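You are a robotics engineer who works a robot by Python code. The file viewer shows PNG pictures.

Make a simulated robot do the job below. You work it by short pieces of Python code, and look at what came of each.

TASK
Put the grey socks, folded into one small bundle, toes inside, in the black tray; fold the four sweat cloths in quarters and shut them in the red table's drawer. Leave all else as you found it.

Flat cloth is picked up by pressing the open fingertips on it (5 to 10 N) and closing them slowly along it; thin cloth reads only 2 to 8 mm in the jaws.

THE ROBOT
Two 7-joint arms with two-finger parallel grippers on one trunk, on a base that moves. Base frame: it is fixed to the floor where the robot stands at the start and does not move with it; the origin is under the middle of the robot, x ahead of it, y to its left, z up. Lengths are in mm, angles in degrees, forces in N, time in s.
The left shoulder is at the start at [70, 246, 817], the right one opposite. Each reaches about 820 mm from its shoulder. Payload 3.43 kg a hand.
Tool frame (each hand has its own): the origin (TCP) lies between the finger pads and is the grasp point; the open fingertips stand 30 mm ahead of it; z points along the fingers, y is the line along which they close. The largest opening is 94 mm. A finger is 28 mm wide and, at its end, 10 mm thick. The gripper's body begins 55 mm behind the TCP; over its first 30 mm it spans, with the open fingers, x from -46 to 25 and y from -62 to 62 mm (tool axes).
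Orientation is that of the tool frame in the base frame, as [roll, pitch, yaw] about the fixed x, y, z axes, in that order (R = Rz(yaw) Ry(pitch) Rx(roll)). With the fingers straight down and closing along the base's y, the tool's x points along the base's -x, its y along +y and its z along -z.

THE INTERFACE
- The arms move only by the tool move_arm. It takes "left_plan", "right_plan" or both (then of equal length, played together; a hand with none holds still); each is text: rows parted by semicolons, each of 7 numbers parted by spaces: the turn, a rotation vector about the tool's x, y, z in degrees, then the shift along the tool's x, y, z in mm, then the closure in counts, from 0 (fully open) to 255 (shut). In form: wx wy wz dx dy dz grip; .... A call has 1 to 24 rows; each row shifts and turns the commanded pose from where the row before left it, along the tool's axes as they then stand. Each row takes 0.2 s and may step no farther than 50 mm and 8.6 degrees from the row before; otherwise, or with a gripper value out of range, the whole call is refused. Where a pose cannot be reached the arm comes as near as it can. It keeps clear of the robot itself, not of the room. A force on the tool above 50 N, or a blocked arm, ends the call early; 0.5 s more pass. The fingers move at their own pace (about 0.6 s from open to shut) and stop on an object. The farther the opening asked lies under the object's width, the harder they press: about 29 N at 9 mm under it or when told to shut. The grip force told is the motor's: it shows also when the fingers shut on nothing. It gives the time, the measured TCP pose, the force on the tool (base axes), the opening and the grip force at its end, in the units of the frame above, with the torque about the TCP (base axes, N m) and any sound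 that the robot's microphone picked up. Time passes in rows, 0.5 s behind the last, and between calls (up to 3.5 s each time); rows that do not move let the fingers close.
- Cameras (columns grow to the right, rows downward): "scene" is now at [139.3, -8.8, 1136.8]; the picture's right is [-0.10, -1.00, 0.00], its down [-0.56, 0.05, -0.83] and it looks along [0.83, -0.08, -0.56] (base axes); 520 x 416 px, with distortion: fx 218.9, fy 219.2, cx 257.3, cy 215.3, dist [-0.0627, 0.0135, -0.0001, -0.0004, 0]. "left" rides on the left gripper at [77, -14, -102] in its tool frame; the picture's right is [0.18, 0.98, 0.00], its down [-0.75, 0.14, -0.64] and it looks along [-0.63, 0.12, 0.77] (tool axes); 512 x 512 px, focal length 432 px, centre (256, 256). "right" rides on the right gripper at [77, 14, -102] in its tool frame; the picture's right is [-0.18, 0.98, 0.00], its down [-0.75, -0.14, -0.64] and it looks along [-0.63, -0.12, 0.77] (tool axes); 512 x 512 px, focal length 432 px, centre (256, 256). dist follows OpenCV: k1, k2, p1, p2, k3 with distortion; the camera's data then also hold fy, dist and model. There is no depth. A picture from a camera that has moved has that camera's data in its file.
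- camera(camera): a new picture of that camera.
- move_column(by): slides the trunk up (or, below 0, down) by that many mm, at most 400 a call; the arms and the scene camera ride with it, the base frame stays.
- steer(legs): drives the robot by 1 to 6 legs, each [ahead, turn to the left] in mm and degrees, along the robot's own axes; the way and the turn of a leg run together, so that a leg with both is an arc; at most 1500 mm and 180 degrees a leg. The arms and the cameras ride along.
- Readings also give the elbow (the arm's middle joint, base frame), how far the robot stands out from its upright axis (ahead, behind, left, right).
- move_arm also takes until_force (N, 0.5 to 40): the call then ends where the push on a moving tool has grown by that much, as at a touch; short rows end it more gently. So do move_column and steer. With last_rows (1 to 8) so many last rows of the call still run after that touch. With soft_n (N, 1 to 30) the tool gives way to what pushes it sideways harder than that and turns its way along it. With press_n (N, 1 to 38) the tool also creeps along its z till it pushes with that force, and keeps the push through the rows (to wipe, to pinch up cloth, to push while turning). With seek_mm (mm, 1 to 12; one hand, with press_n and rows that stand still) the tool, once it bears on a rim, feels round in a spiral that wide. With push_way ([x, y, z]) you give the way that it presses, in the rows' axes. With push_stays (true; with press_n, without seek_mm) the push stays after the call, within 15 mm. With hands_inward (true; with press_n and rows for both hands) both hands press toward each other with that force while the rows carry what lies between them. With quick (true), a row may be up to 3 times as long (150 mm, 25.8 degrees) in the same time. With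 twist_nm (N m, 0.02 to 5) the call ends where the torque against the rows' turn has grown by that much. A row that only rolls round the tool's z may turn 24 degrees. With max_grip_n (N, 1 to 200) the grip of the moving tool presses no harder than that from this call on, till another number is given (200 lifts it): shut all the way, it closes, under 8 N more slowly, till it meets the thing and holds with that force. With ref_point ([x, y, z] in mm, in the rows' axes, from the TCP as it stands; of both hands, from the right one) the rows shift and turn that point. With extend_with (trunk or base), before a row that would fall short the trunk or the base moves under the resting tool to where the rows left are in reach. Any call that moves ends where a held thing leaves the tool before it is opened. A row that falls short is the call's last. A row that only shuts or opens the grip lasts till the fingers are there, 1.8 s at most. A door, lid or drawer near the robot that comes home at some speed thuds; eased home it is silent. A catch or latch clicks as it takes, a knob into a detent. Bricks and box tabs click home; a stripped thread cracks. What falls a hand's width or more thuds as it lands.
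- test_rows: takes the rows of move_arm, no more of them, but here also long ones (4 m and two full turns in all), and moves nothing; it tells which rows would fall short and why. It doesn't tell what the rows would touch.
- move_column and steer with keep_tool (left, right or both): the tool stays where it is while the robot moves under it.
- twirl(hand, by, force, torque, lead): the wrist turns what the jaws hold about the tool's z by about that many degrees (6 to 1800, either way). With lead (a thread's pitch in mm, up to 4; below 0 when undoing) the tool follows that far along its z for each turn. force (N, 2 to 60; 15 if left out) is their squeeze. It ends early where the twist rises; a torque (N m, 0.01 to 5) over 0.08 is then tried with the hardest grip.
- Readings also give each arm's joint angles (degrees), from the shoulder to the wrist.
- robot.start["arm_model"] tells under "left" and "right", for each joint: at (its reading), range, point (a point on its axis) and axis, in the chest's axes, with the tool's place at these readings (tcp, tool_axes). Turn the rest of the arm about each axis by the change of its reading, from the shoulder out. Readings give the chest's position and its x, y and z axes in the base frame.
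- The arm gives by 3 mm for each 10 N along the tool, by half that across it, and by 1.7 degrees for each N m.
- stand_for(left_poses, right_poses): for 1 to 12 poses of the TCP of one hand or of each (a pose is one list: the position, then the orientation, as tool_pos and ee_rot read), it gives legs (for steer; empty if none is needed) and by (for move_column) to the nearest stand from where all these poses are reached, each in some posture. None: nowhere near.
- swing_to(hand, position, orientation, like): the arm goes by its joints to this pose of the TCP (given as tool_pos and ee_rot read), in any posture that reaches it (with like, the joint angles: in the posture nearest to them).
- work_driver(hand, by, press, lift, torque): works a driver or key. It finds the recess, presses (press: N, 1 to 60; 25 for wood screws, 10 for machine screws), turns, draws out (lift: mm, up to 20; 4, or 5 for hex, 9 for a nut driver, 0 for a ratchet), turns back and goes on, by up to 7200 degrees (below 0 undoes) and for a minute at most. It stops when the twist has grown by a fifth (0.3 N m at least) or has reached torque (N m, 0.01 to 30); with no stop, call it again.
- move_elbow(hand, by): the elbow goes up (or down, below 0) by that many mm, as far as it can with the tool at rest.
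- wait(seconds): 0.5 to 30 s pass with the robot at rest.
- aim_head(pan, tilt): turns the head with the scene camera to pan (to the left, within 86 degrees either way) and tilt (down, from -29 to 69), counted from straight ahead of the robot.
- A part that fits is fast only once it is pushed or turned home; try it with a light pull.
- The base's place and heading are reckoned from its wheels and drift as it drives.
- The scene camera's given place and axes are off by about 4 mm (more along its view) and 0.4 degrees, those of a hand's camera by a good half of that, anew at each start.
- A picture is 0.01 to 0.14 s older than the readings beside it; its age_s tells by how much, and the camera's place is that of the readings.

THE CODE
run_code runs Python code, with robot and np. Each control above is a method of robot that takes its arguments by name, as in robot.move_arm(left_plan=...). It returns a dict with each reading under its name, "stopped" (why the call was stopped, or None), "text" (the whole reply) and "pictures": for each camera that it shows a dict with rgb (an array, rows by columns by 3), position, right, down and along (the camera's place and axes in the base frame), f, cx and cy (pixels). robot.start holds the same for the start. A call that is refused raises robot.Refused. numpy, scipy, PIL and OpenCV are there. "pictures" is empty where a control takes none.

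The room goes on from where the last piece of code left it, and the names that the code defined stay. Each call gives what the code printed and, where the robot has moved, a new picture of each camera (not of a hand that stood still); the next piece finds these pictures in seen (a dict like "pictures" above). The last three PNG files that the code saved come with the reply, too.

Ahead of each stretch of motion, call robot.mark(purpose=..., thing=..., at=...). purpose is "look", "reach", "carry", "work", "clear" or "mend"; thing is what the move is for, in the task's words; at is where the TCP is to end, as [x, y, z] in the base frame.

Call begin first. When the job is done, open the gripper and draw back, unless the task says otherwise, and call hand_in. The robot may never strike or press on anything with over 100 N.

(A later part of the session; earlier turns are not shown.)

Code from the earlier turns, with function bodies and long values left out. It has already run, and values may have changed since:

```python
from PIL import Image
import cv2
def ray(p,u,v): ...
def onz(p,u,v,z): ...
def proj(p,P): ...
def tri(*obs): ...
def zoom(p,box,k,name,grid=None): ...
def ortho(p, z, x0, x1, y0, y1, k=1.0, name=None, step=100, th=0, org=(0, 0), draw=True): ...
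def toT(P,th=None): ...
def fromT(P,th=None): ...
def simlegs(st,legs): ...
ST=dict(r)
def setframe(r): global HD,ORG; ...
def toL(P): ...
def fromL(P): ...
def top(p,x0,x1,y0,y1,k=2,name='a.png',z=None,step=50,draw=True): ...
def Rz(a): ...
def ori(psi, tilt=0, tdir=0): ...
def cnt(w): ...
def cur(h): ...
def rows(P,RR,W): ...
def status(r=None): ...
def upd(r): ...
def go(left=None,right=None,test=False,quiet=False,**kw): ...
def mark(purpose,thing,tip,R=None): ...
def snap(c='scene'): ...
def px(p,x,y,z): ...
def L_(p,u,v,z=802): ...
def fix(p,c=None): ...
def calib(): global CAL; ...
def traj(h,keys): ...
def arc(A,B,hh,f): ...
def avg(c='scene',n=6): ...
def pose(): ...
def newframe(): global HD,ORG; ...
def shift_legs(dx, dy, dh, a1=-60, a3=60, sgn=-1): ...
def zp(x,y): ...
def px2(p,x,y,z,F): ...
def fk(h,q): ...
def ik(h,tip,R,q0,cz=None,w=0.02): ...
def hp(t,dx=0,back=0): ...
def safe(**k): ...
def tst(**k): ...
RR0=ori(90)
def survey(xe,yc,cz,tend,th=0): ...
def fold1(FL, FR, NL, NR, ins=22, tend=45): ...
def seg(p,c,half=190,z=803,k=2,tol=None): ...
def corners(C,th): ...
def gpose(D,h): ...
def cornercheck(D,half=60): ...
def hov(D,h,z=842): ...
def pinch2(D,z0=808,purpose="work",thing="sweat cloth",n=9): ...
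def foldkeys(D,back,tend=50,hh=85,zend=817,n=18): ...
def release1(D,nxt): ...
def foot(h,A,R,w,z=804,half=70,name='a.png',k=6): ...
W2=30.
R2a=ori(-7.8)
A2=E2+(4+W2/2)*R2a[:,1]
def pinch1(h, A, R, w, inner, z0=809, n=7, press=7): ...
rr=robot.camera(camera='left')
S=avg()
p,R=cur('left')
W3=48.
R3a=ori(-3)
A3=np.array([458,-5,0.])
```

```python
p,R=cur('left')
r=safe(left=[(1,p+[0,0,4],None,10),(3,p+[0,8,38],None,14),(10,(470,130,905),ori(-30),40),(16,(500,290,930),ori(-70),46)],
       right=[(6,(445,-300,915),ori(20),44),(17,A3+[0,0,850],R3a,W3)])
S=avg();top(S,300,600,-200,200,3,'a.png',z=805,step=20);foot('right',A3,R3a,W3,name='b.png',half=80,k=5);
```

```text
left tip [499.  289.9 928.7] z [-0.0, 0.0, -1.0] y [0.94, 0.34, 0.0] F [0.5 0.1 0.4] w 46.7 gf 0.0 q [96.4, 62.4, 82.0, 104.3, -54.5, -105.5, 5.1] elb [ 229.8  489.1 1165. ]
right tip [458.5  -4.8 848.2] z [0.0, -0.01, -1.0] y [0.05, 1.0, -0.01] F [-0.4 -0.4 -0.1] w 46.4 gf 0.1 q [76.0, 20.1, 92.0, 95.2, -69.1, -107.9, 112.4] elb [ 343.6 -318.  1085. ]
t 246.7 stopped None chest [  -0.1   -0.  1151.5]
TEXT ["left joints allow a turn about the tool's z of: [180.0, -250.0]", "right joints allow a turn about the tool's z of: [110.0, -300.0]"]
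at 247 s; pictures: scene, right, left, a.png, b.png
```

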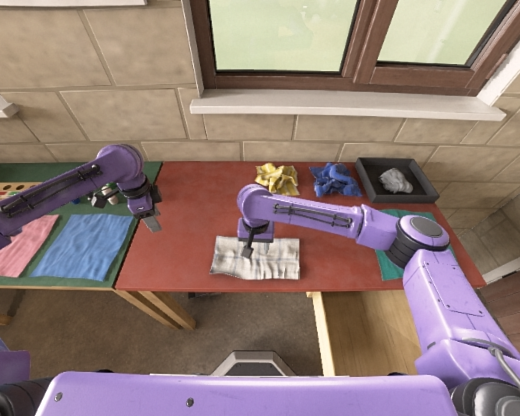

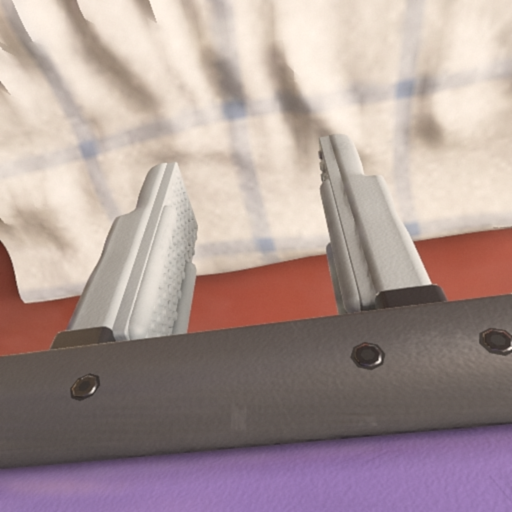

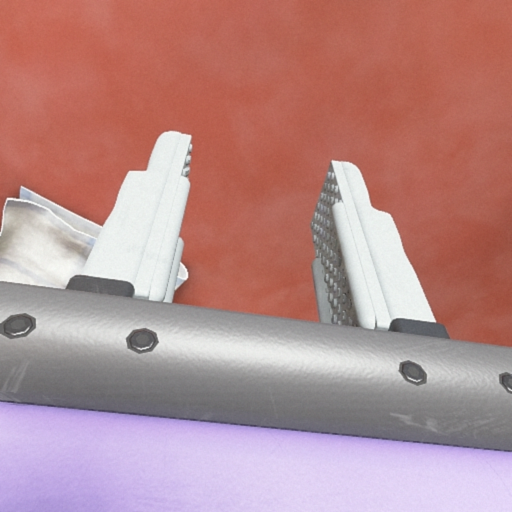

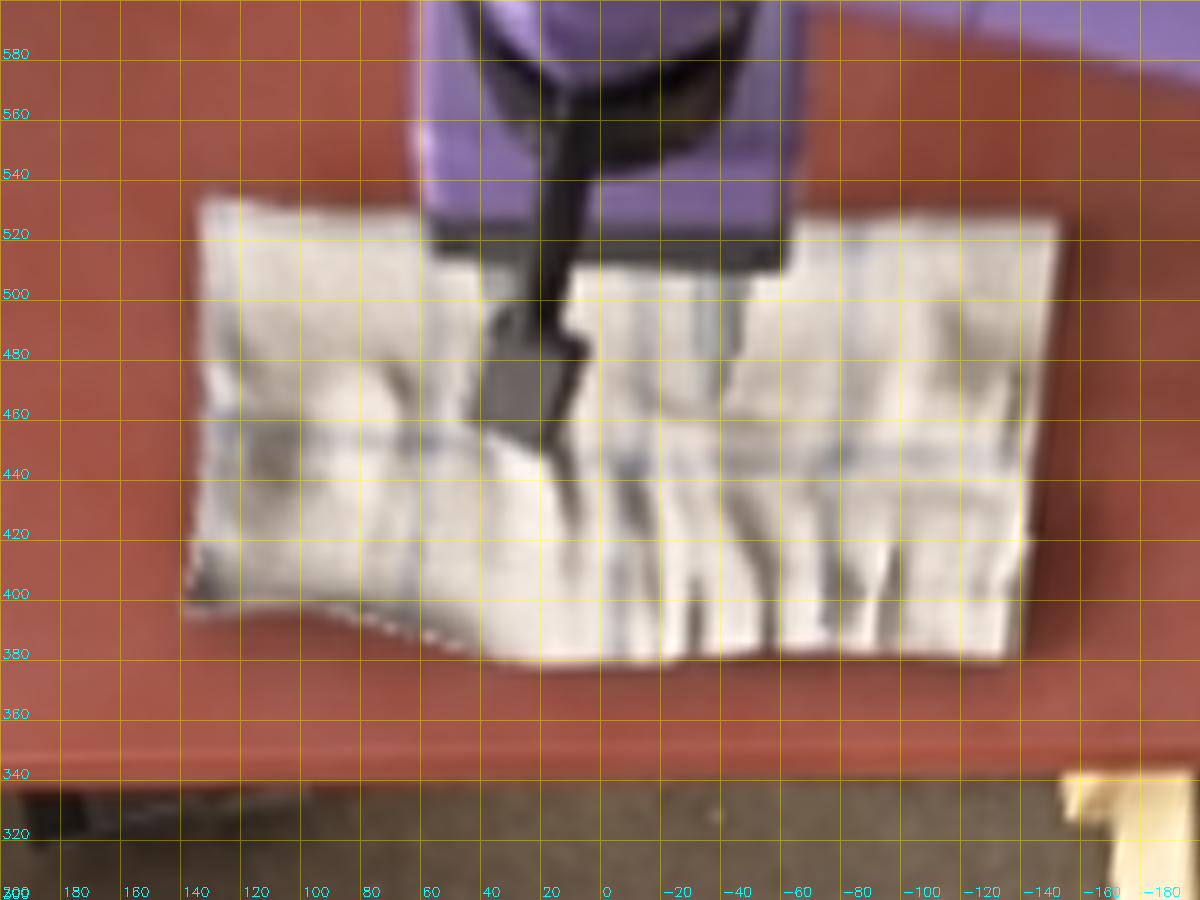

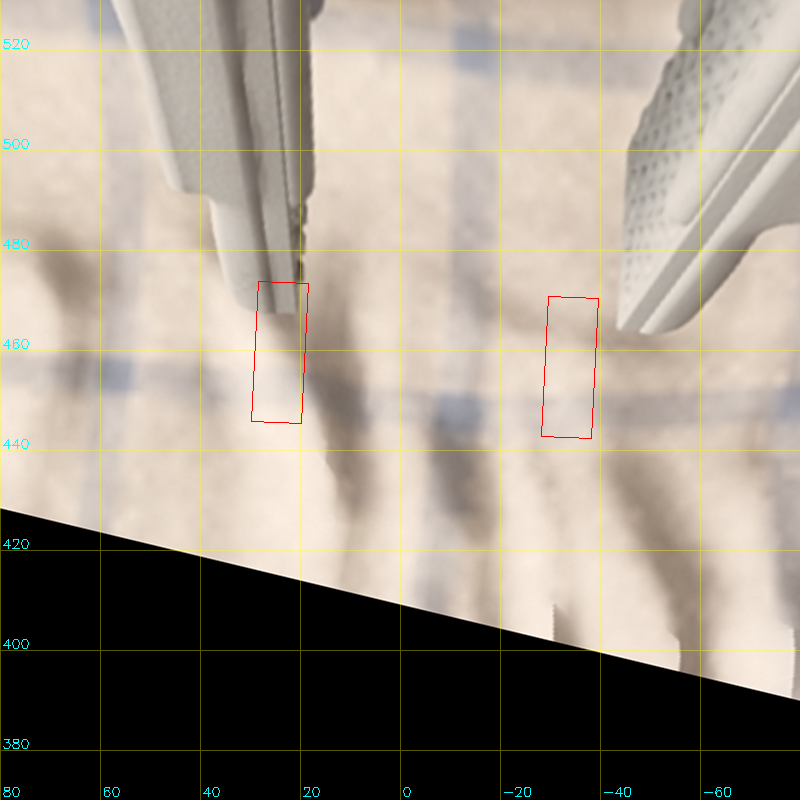

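```python
mark("work","checked sweat cloth",A3+[0,0,804])
r=pinch1('right',np.array([457,-5.5,0]),ori(-3.5),52.,[0,0,0],z0=811,n=10)
```

```text
left tip [498.7 289.7 928.7] z [-0.0, 0.0, -1.0] y [0.94, 0.34, 0.0] F [ 0.4 -0.4  0.4] w 46.7 gf 0.0 q [96.3, 62.4, 82.0, 104.2, -54.5, -105.4, 5.1] elb [ 229.8  489.1 1165. ]
right tip [456.8  -5.  803.4] z [-0.0, 0.01, -1.0] y [0.06, 1.0, 0.01] F [-0.5 -0.1  7.5] w 6.5 gf 4.2 q [71.6, 20.0, 90.1, 93.0, -75.8, -101.7, 109.0] elb [ 337.6 -318.2 1062. ]
t 257.7 stopped None chest [  -0.7   -0.1 1151.4]
TEXT ["right joints allow a turn about the tool's z of: [110.0, -280.0]"]
at 258 s; pictures: scene, right
```

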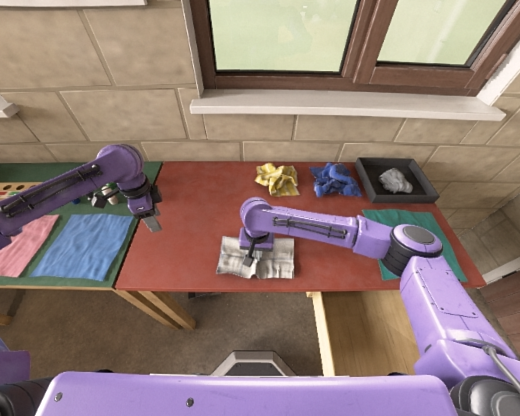

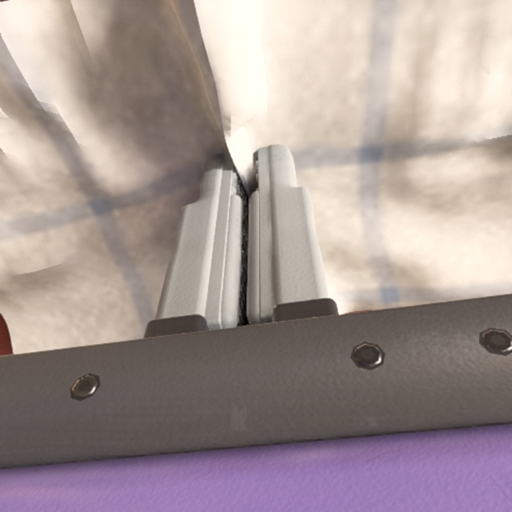

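```python
p,R=cur('right')
mark("work","checked sweat cloth",p+[0,0,150])
r=safe(right=[(1,None,None,0),(10,p+[0,0,150],None,0)])
S=avg();zoom(S,(190,170,330,300),7,'a.png');Image.fromarray(avg('left')['rgb']).resize((1024,1024),Image.BICUBIC).save('b.png')
```

```text
left tip [499.2 289.7 928.3] z [-0.0, 0.0, -1.0] y [0.94, 0.34, -0.0] F [ 0.6 -0.6  0.3] w 46.7 gf 0.1 q [96.1, 62.3, 82.0, 104.2, -54.7, -105.2, 5.0] elb [ 229.8  489.1 1166. ]
right tip [457.4  -4.7 949.9] z [-0.0, 0.01, -1.0] y [0.06, 1.0, 0.01] F [ 0.1 -0.3 -1.7] w 3.5 gf 29.3 q [88.3, 21.1, 94.4, 97.6, -52.8, -114.8, 118.1] elb [ 350.9 -323.7 1147. ]
t 260.2 stopped None chest [   0.1   -0.1 1153.3]
TEXT ["right joints allow a turn about the tool's z of: [110.0, -320.0]"]
at 261 s; pictures: scene, right, a.png, b.png
```

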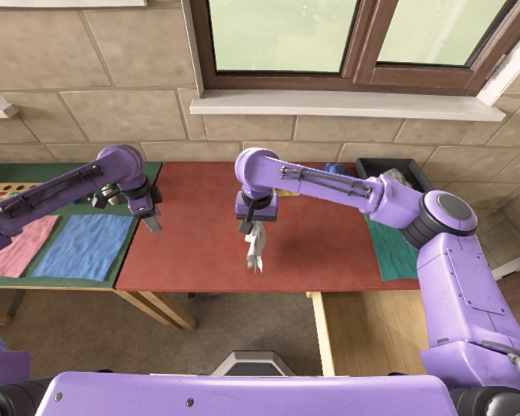

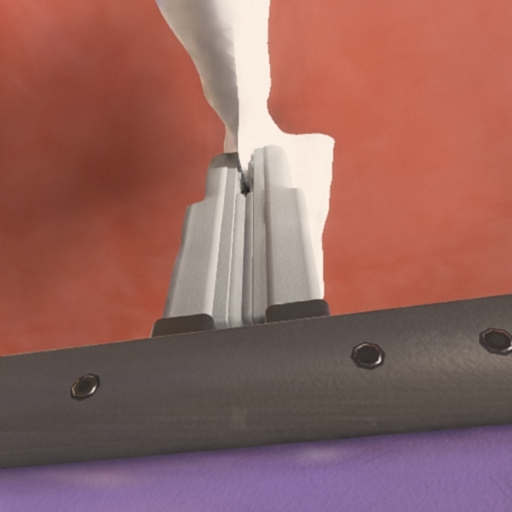

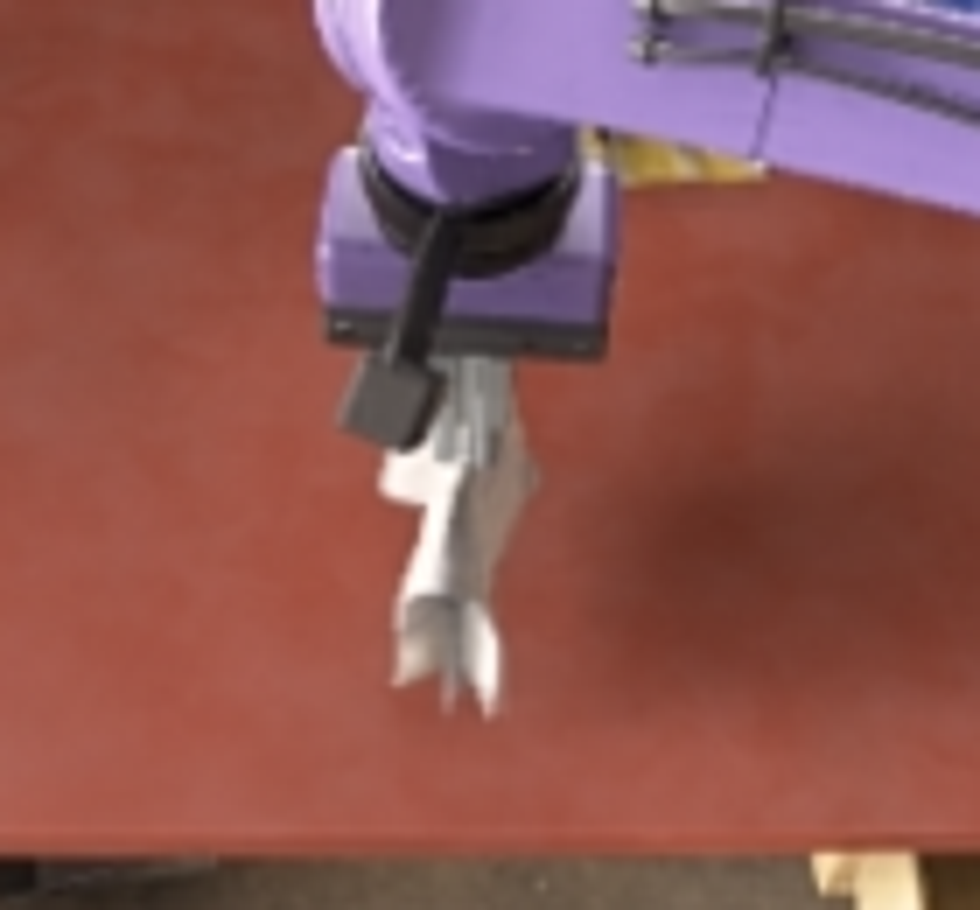

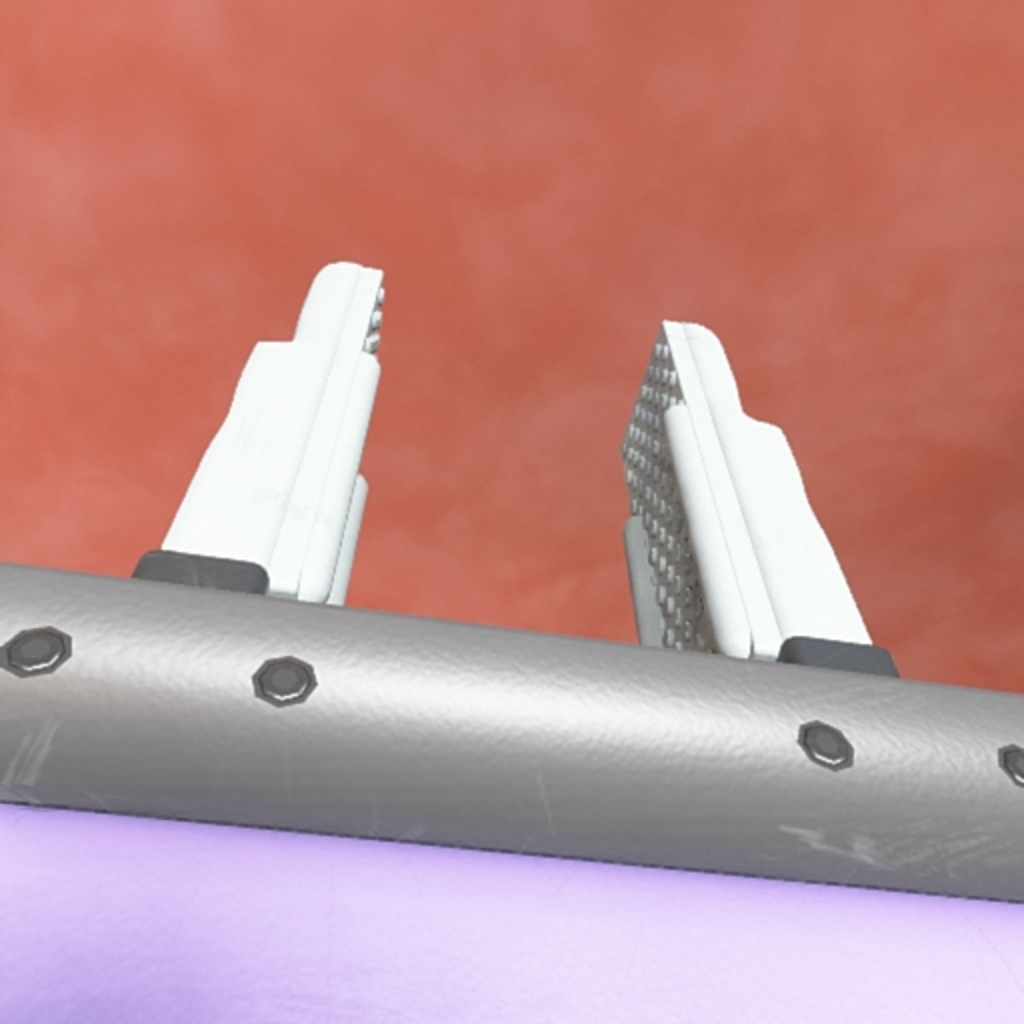

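```python
ZF=676.
def laykeys(xc,y0,sg,zf,t0=0,psi=0.7,hang=120,run=124,tend=45):
    # sg=-1: draw toward -y (fingers end pointing to +y)
    td=psi-90*sg
    return [(t0,(xc,y0,zf+hang+22),ori(psi,8,td),0),(t0+2,(xc,y0+sg*14,zf+hang),ori(psi,14,td),0),(t0+5,(xc,y0+sg*.45*run,zf+.66*hang),ori(psi,26,td),0),
            (t0+8,(xc,y0+sg*.78*run,zf+.34*hang),ori(psi,37,td),0),(t0+11,(xc,y0+sg*run,zf+17),ori(psi,tend,td),0)]
kr=[(5,(345,-125,950),ori(-1),0),(9,(264,-236,925),ori(0.7,2,90),0)]+laykeys(262,-240,-1,ZF,13)
mark("carry","checked sweat cloth",kr[-1][1],kr[-1][2])
r=safe(right=kr)
S=avg();zoom(S,(290,260,480,400),6,'a.png')
```

```text
right max step [45.  4.]
right hand would fall short: row 7, 8, 9, 11 (row 7: joint 4 at its end (1 is at the shoulder); short by 29.0 mm and 0.0 degrees; another posture of the arm reaches the last pose; with extend_with the robot looks for a place from which the rows are in reach)

Traceback (most recent call last):
  File "code76", line 10, in <module>
    r=safe(right=kr)
  File "code42", line 8, in safe
    print(buf.getvalue());raise RuntimeError('not in reach, nothing moved')
                          ^^^^^^^^^^^^^^^^^^^^^^^^^^^^^^^^^^^^^^^^^^^^^^^^^
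RuntimeError: not in reach, nothing moved
at 261 s; pictures: scene
```

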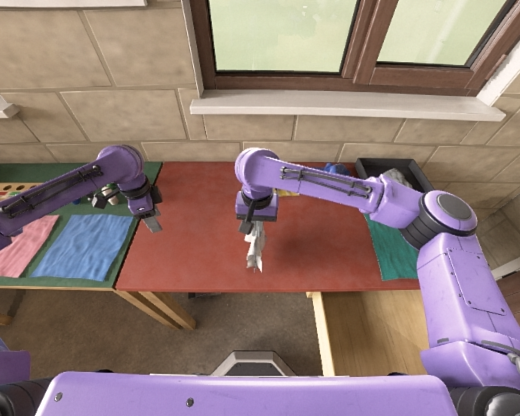

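```python
def laykeys(xc,y0,sg,zf,t0=0,psi=0.7,hang=120,run=124,tend=45,t1=28):
    td=psi-90*sg
    return [(t0,(xc,y0,zf+hang+22),ori(psi,t1,td),0),(t0+2,(xc,y0+sg*14,zf+hang),ori(psi,t1+1,td),0),(t0+5,(xc,y0+sg*.45*run,zf+.66*hang),ori(psi,t1+(tend-t1)*.35,td),0),
            (t0+8,(xc,y0+sg*.78*run,zf+.34*hang),ori(psi,t1+(tend-t1)*.7,td),0),(t0+11,(xc,y0+sg*run,zf+17),ori(psi,tend,td),0)]
kr=[(5,(370,-135,950),ori(-1,22,90),0),(9,(268,-238,925),ori(0.7,30,90),0)]+laykeys(262,-242,-1,ZF,13,t1=30)
mark("carry","checked sweat cloth",kr[-1][1],kr[-1][2])
r=safe(right=kr)
S=avg();zoom(S,(290,260,480,400),6,'a.png')
```

```text
right max step [47.8  4.4]
right hand would fall short: row 7, 8, 9 (row 7: joint 4 at its end (1 is at the shoulder); short by 13.0 mm and 1.0 degrees; another posture of the arm reaches the last pose; with extend_with the robot looks for a place from which the rows are in reach)

Traceback (most recent call last):
  File "code77", line 8, in <module>
    r=safe(right=kr)
  File "code42", line 8, in safe
    print(buf.getvalue());raise RuntimeError('not in reach, nothing moved')
                          ^^^^^^^^^^^^^^^^^^^^^^^^^^^^^^^^^^^^^^^^^^^^^^^^^
RuntimeError: not in reach, nothing moved
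at 261 s; pictures: scene
```

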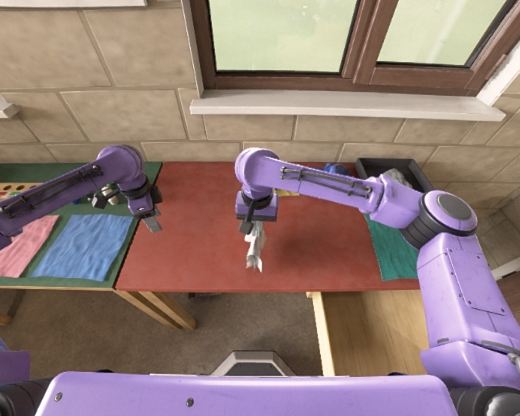

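```python
q=np.array(ST['right_joint angles'],float)
for j4 in(135,140,144):
    q[3]=j4;p,Rt,pts=fk('right',q);print(j4,np.linalg.norm(pts[5]-pts[1]).round())
def wdist(h,keys):
    P,RR,W=traj(h,keys);sh=np.array([70,246 if h=='left' else -246,ST['chest position'][2]])
    return np.linalg.norm(P-220*RR[:,:,2]-sh,axis=1).round()
kr=[(5,(390,-160,948),ori(-1,24,90),0),(8,(300,-250,935),ori(0.7,36,92),0),(10,(266,-250,885),ori(0.7,36,92),0)]+laykeys(262,-244,-1,ZF,13,t1=34)
print(wdist('right',kr));print(tst(right=kr))
```

```text
135 296.0
140 272.0
144 253.0
[457. 426. 395. 366. 341. 320. 299. 282. 273. 258. 257. 262. 268. 275.
 285. 296. 313. 332. 351. 372. 393. 412. 428. 443. 456.]
every row is in reach
at 262 s; pictures: scene
```

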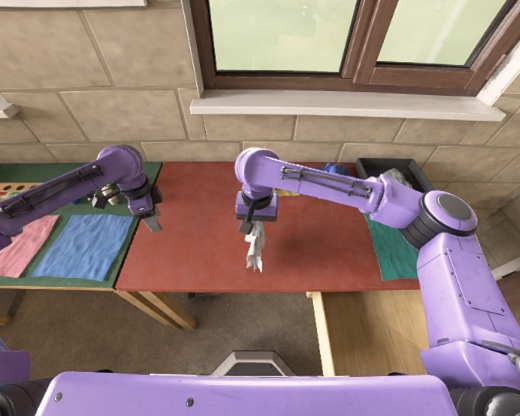

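```python
kr=[(5,(385,-160,950),ori(-1,24,90),0),(8,(292,-258,935),ori(0.7,37,92),0),(10,(264,-254,888),ori(0.7,37,92),0)]+laykeys(262,-244,-1,ZF,13,t1=34)
mark("carry","checked sweat cloth",kr[-1][1],kr[-1][2])
r=safe(right=kr)
S=avg();zoom(S,(290,260,480,400),6,'a.png')
```

```text
right max step [55.6  4.8]
Traceback (most recent call last):
  File "code79", line 4, in <module>
    r=safe(right=kr)
  File "code42", line 9, in safe
    return go(**k)
  File "code9", line 55, in go
    r=robot.move_arm(**a,**kw);upd(r);GR.update(last)
Refused: row 6 steps farther than a row can; nothing moved
at 262 s; pictures: scene
```

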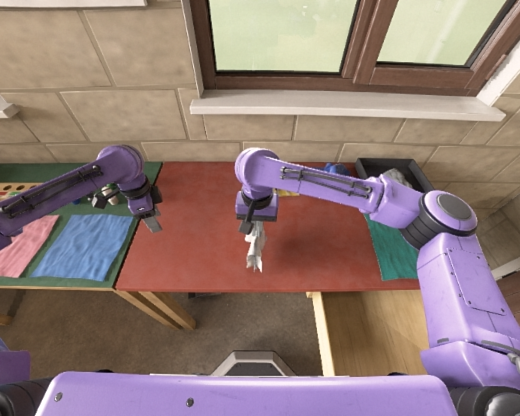

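```python
LK=laykeys(262,-244,-1,ZF,0,t1=34)
kr=[(7,(385,-160,950),ori(-1,24,90),0),(12,(292,-258,935),ori(0.7,37,92),0),(15,(264,-254,888),ori(0.7,37,92),0),(19,)+LK[0][1:]]
mark("carry","checked sweat cloth",LK[-1][1],LK[-1][2])
r=safe(right=kr,quiet=True)
Sa=avg();zoom(Sa,(290,260,480,400),6,'b.png')
r=safe(right=LK[1:])
S=avg();zoom(S,(290,260,480,400),6,'a.png')
```

```text
left tip [499.1 289.3 928.6] z [-0.0, 0.0, -1.0] y [0.94, 0.34, 0.0] F [ 0.4 -0.7  0. ] w 46.7 gf 0.0 q [96.3, 62.4, 82.0, 104.3, -54.5, -105.3, 5.1] elb [ 229.8  489.1 1166. ]
right tip [ 261.3 -368.6  693.7] z [-0.0, 0.7, -0.71] y [-0.0, 0.71, 0.7] F [ 0.6  0.5 -1.5] w 3.2 gf 28.7 q [57.1, 91.7, 65.9, 99.0, -18.6, -54.9, -27.4] elb [  78.7 -536.9 1132. ]
t 269.6 stopped None chest [   0.1   -0.6 1152.1]
TEXT ["right joints allow a turn about the tool's z of: [200.0, -140.0]"]
at 270 s; pictures: scene, right, b.png, a.png
```

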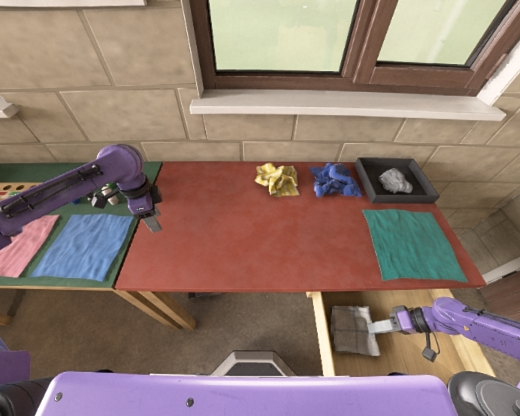

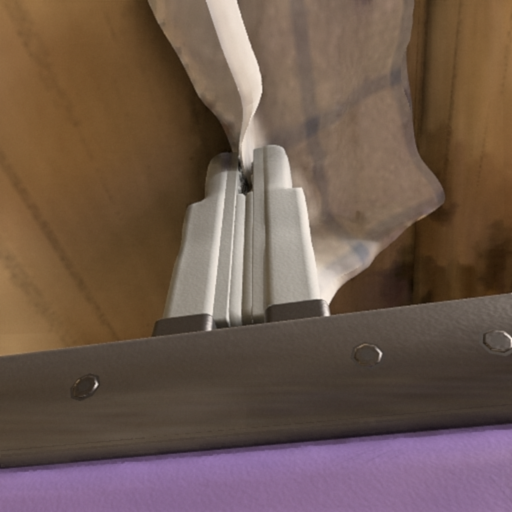

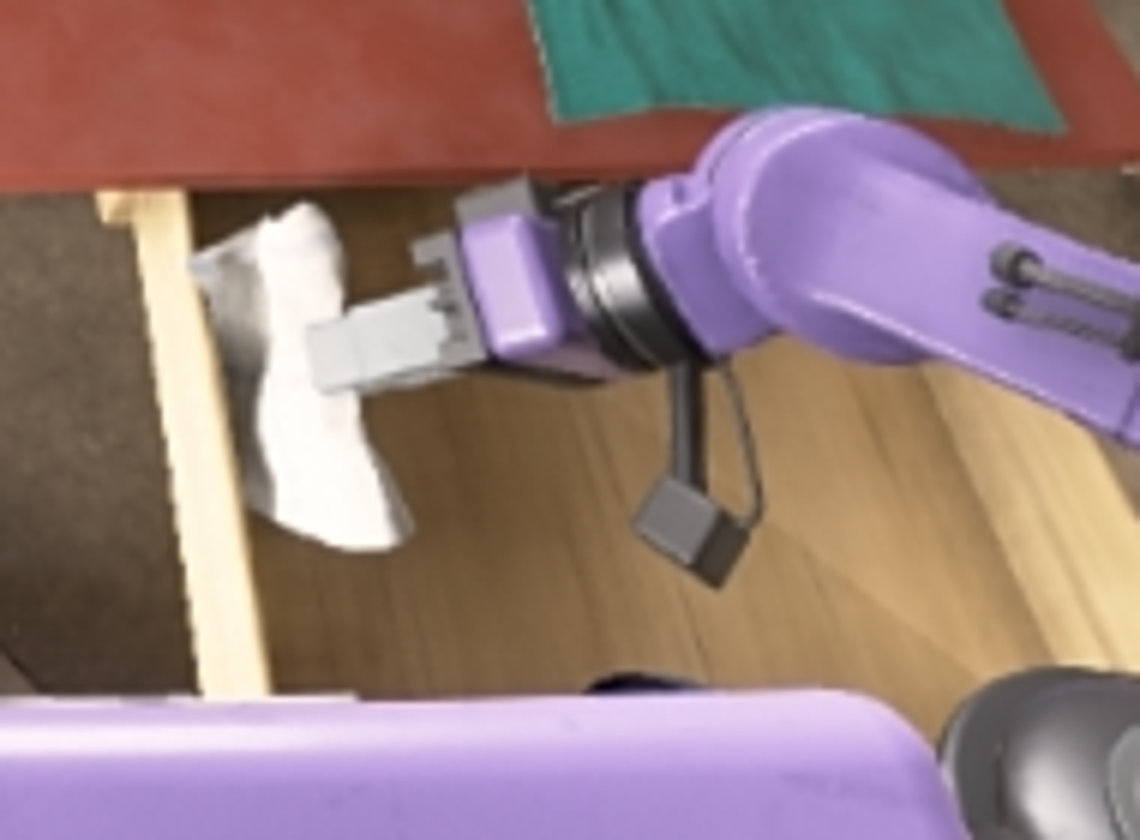

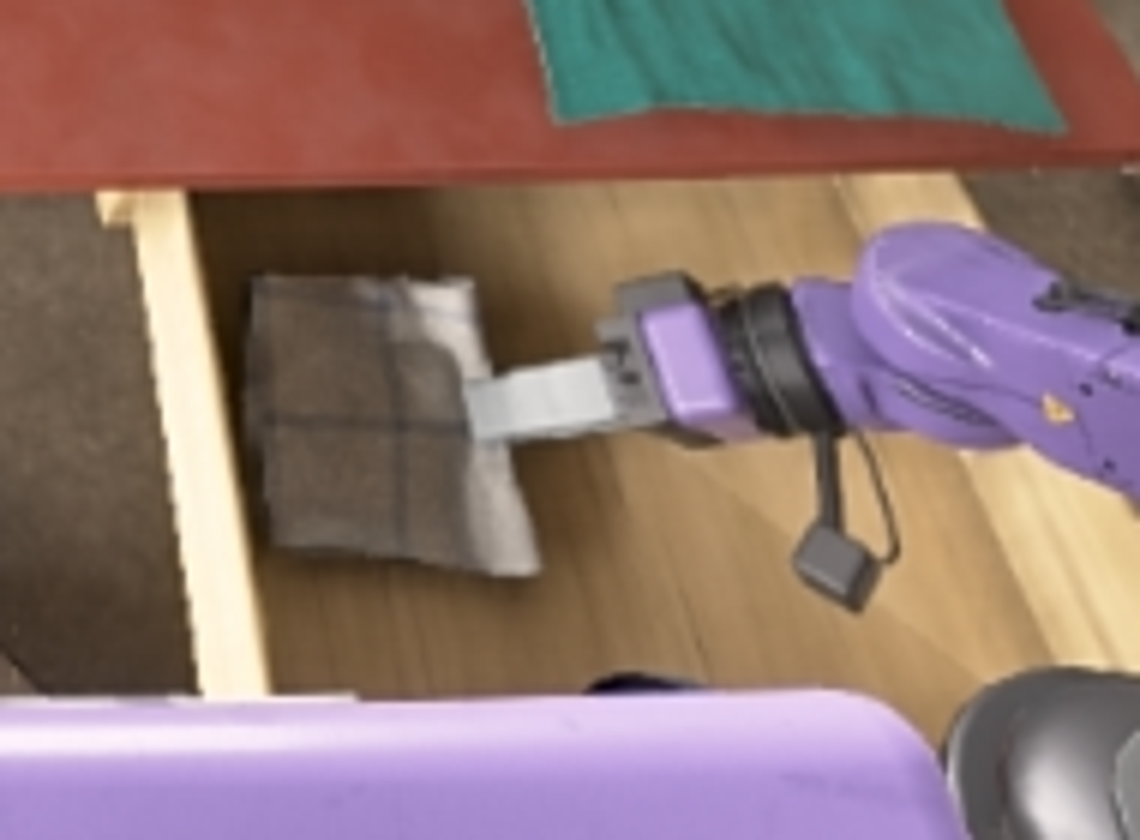

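```python
def relkeys(h,dz=-5):
    p,R=cur(h);u=R[:,1]*np.sign(R[2,1]);z=R[:,2];hz=np.r_[z[:2],0]/np.linalg.norm(z[:2])
    a=p+[0,0,dz];b=a+8*u
    return [(1,a,R,0),(3,b,R,18),(7,b-38*hz+[0,0,8],R,18)],b-38*hz+[0,0,8]
K,e=relkeys('right')
mark("clear","checked sweat cloth",e)
kr=K+[(12,(275,-425,800),ori(20,28,90),40),(15,(330,-430,870),ori(42,16,90),60),(22,(505,-432,860),RR0,90)]
print(wdist('right',kr))
r=safe(right=kr)
S=avg();top(S,130,420,-480,-170,3,'a.png',z=678,step=20);top(S,330,720,-740,-360,2,'b.png',z=803,step=20);
```

```text
[452. 456. 452. 448. 450. 456. 463. 467. 455. 439. 419. 400. 383. 369.
 363. 364. 378. 395. 415. 434. 453. 468. 479.]
left tip [499.  289.4 928.7] z [-0.0, 0.0, -1.0] y [0.94, 0.34, 0.0] F [ 0.3 -0.  -0.3] w 46.7 gf 0.1 q [96.0, 62.4, 82.6, 104.3, -54.4, -105.8, 5.3] elb [ 229.8  489.1 1164. ]
right tip [ 505.1 -432.1  859.7] z [-0.01, 0.01, -1.0] y [-1.0, -0.01, 0.01] F [-0.4 -0.3 -0.9] w 89.9 gf 0.0 q [66.4, 71.6, 107.5, 91.1, -64.6, -103.0, -39.6] elb [ 181.9 -512.6 1112. ]
t 274.5 stopped None chest [  -0.1   -0.4 1150.8]
TEXT ["right joints allow a turn about the tool's z of: [210.0, -130.0]"]
at 275 s; pictures: scene, right, a.png, b.png
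```

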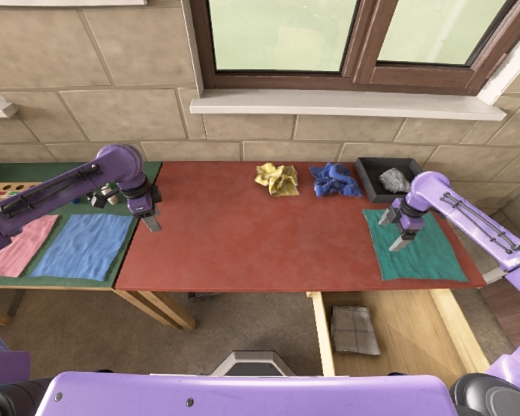

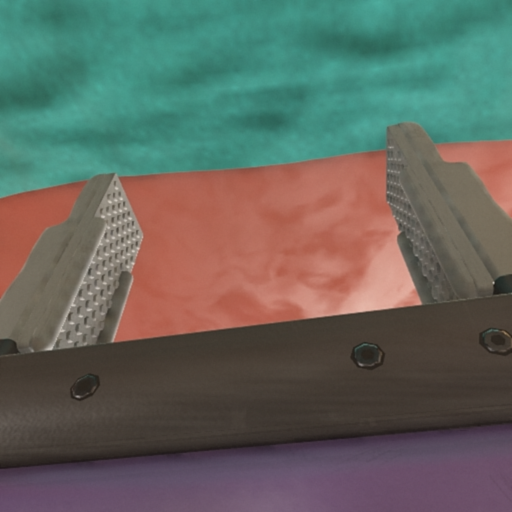

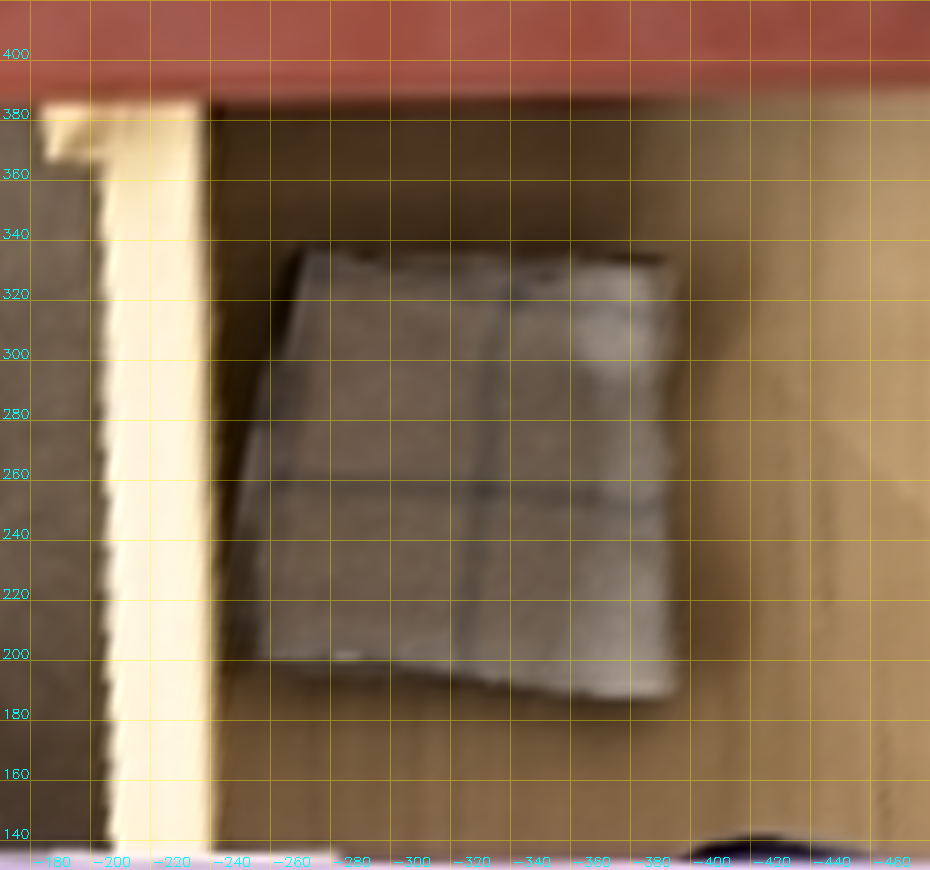

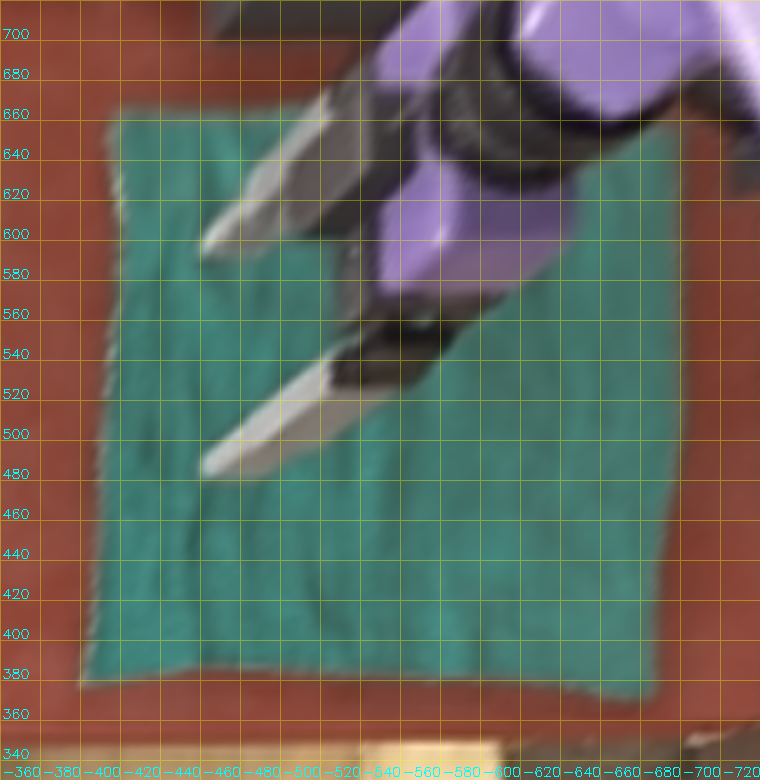

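```python
mark("reach","teal sweat cloth",(521,-436,803))
r=safe(right=[(4,(521,-436,809),RR0,90)],quiet=True)
p,R=cur('right')
mark("carry","teal sweat cloth",p+[-8,430,0])
r=go(right=[(2,p,None,90),(24,p+[-8,430,0],None,90)],press_n=5)
S=avg();top(S,330,720,-320,80,2.5,'a.png',z=803,step=20);
```

```text
left tip [498.6 289.5 928.8] z [-0.0, 0.0, -1.0] y [0.94, 0.34, 0.0] F [-0.3 -0.2  0. ] w 46.7 gf 0.1 q [96.0, 62.4, 82.6, 104.3, -54.4, -105.8, 5.3] elb [ 229.8  489.1 1164. ]
right tip [514.4  -6.7 803. ] z [0.0, -0.01, -1.0] y [-1.0, 0.0, -0.0] F [-0.2 -2.   4.9] w 89.9 gf 0.0 q [79.4, 14.6, 82.8, 78.6, -70.4, -94.0, 3.8] elb [ 351.6 -291.  1094. ]
t 281.3 stopped None chest [  -0.5   -0.2 1150.8]
TEXT ["right joints allow a turn about the tool's z of: [210.0, -180.0]"]
at 281 s; pictures: scene, right, a.png
```

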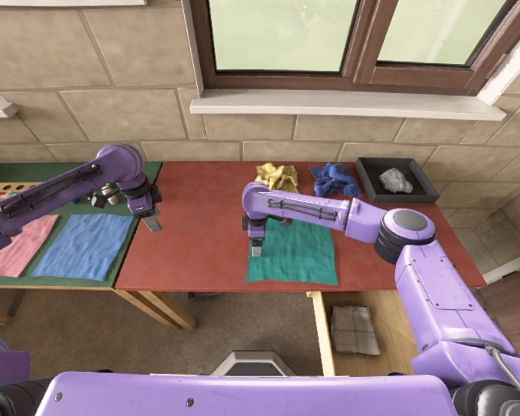

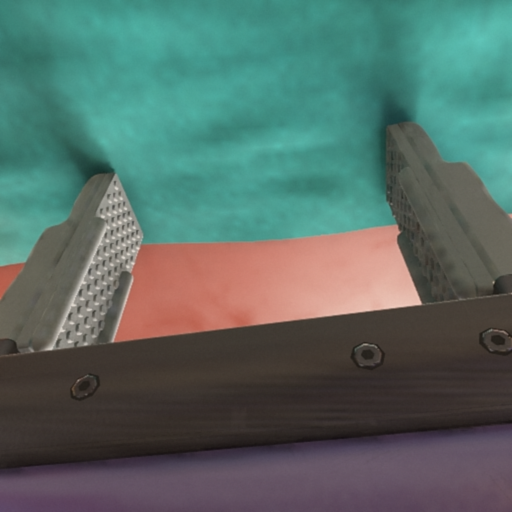

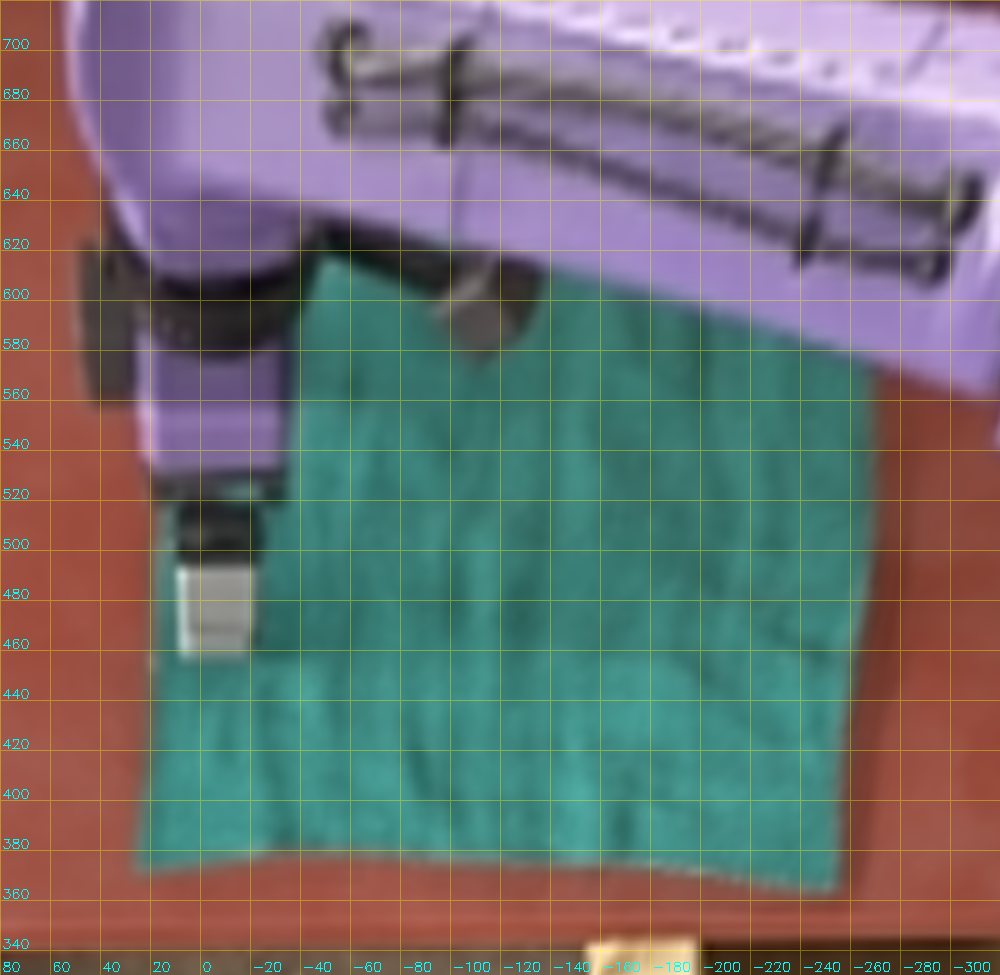

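```python
W3=52.
ML={'left':np.array([514,-22,0.]),'right':np.array([508,-232,0.])};RM={'left':ori(-91.7),'right':ori(88.3)}
pr,_=cur('right')
mark("reach","teal sweat cloth",ML['left']+[0,0,803])
r=safe(right=[(2,pr+[0,-8,32],None,85),(10,ML['right']+[0,0,840],RM['right'],W3),(13,None,None,W3)],left=[(4,(503,230,915),ori(-76),48),(13,ML['left']+[0,0,840],RM['left'],W3)])
ims=[]
for h in('left','right'):
    p=avg(h,2);tip,R=cur(h);w=ST[h+'_grip_width']
    im=cv2.resize(p['rgb'][80:260,120:400],None,fx=3,fy=3,interpolation=cv2.INTER_CUBIC)
    for s in(1,-1):
        for b in(14,-14):
            uv=proj(p,fromL(tip+R[:,1]*s*w/2+R[:,0]*b))[0];cv2.circle(im,(int((uv[0]-120)*3),int((uv[1]-80)*3)),4,(255,0,0),1)
    ims.append(im)
Image.fromarray(np.hstack(ims)).save('b.png')
S=avg();top(S,330,720,-320,80,2.5,'a.png',z=803,step=20);
```

```text
left tip [513.4 -22.3 839.9] z [-0.01, 0.0, -1.0] y [1.0, -0.03, -0.01] F [ 0.8  0.4 -0.1] w 52.7 gf 0.3 q [84.3, 10.2, 82.1, 76.5, -64.0, -96.3, 4.5] elb [ 358.4  268.7 1119. ]
right tip [ 507.1 -231.4  837.9] z [0.01, 0.0, -1.0] y [-1.0, 0.03, -0.01] F [-1.  -0.1 -0.3] w 51.8 gf 0.1 q [80.9, 52.7, 86.3, 100.4, -68.7, -95.7, -10.8] elb [ 266.3 -459.5 1119. ]
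t 284.4 stopped None chest [  -0.1   -0.2 1151.9]
TEXT ["left joints allow a turn about the tool's z of: [180.0, -210.0]", "right joints allow a turn about the tool's z of: [190.0, -160.0]"]
at 284 s; pictures: scene, right, left, b.png, a.png
```

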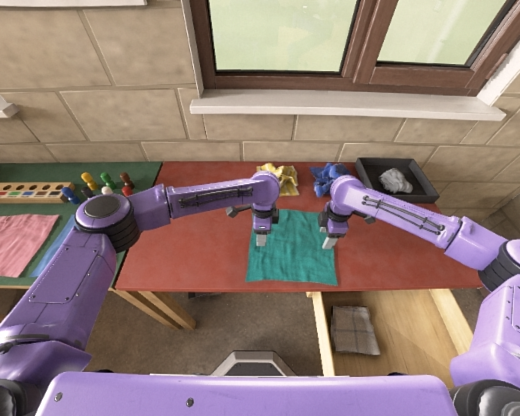

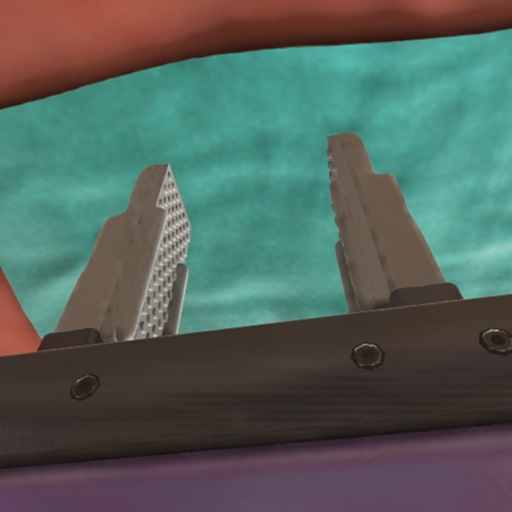

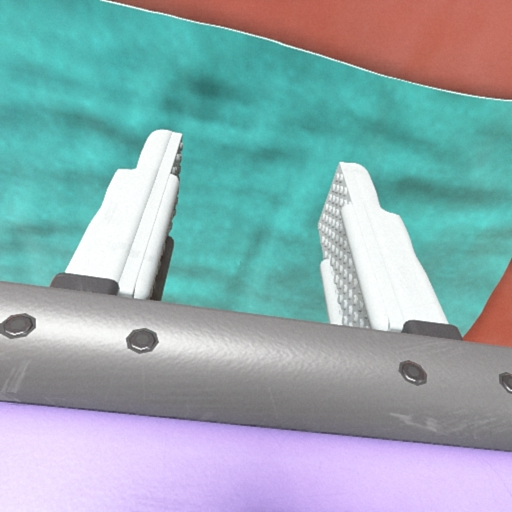

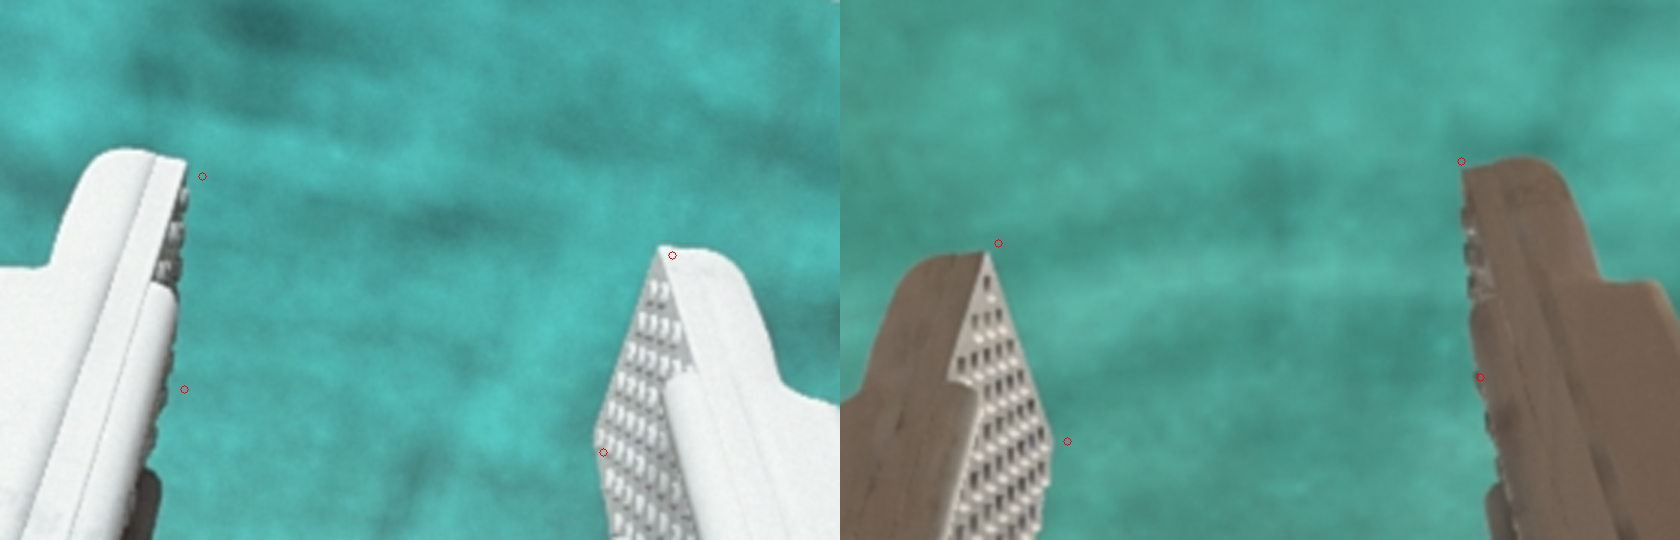

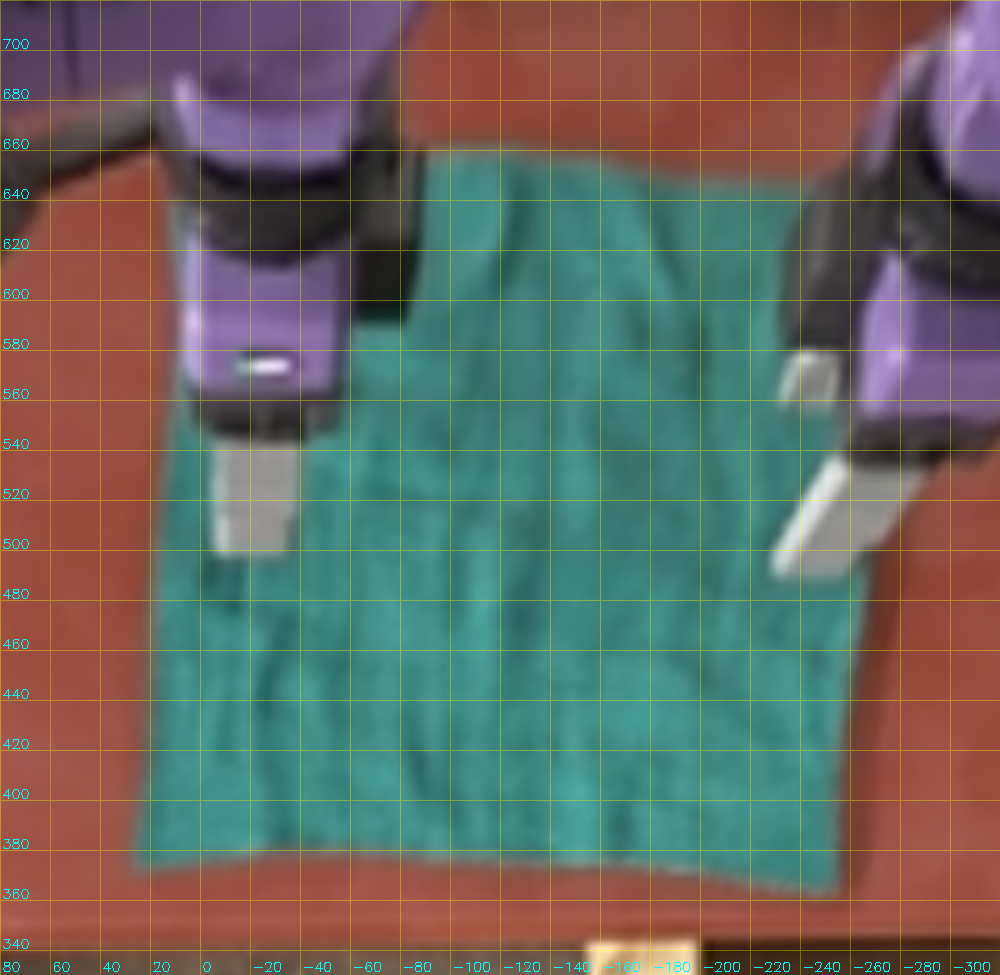

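```python
def pinchboth(M,RM,w,z0=808,n=10):
    go(quiet=True,**{h:[(4,np.r_[M[h][:2],z0],RM[h],w)] for h in M})
    return go(press_n=7,**{h:[(3,cur(h)[0],None,w),(3+n,None,None,0),(5+n,None,None,0)] for h in M})
ML['left'][0]=516
mark("work","teal sweat cloth",ML['left']+[0,0,803])
r=pinchboth(ML,RM,W3)
S=avg();top(S,330,720,-320,80,2.5,'a.png',z=803,step=20);
```

```text
left tip [515.8 -22.6 801.4] z [0.0, -0.01, -1.0] y [1.0, -0.04, 0.01] F [-0.6 -1.4  7.3] w 2.2 gf 29.0 q [81.2, 9.1, 79.6, 73.6, -68.4, -90.4, 0.6] elb [ 356.5  263.2 1102. ]
right tip [ 507.8 -231.3  802.7] z [0.01, 0.0, -1.0] y [-1.0, 0.03, -0.01] F [1.  1.7 6.7] w 2.4 gf 28.8 q [78.5, 51.0, 83.8, 97.6, -72.9, -90.3, -13.5] elb [ 270.3 -453.6 1108. ]
t 290.1 stopped None chest [  -1.4   -0.1 1151.9]
TEXT ["left joints allow a turn about the tool's z of: [170.0, -210.0]", "right joints allow a turn about the tool's z of: [190.0, -160.0]"]
at 290 s; pictures: scene, right, left, a.png
```

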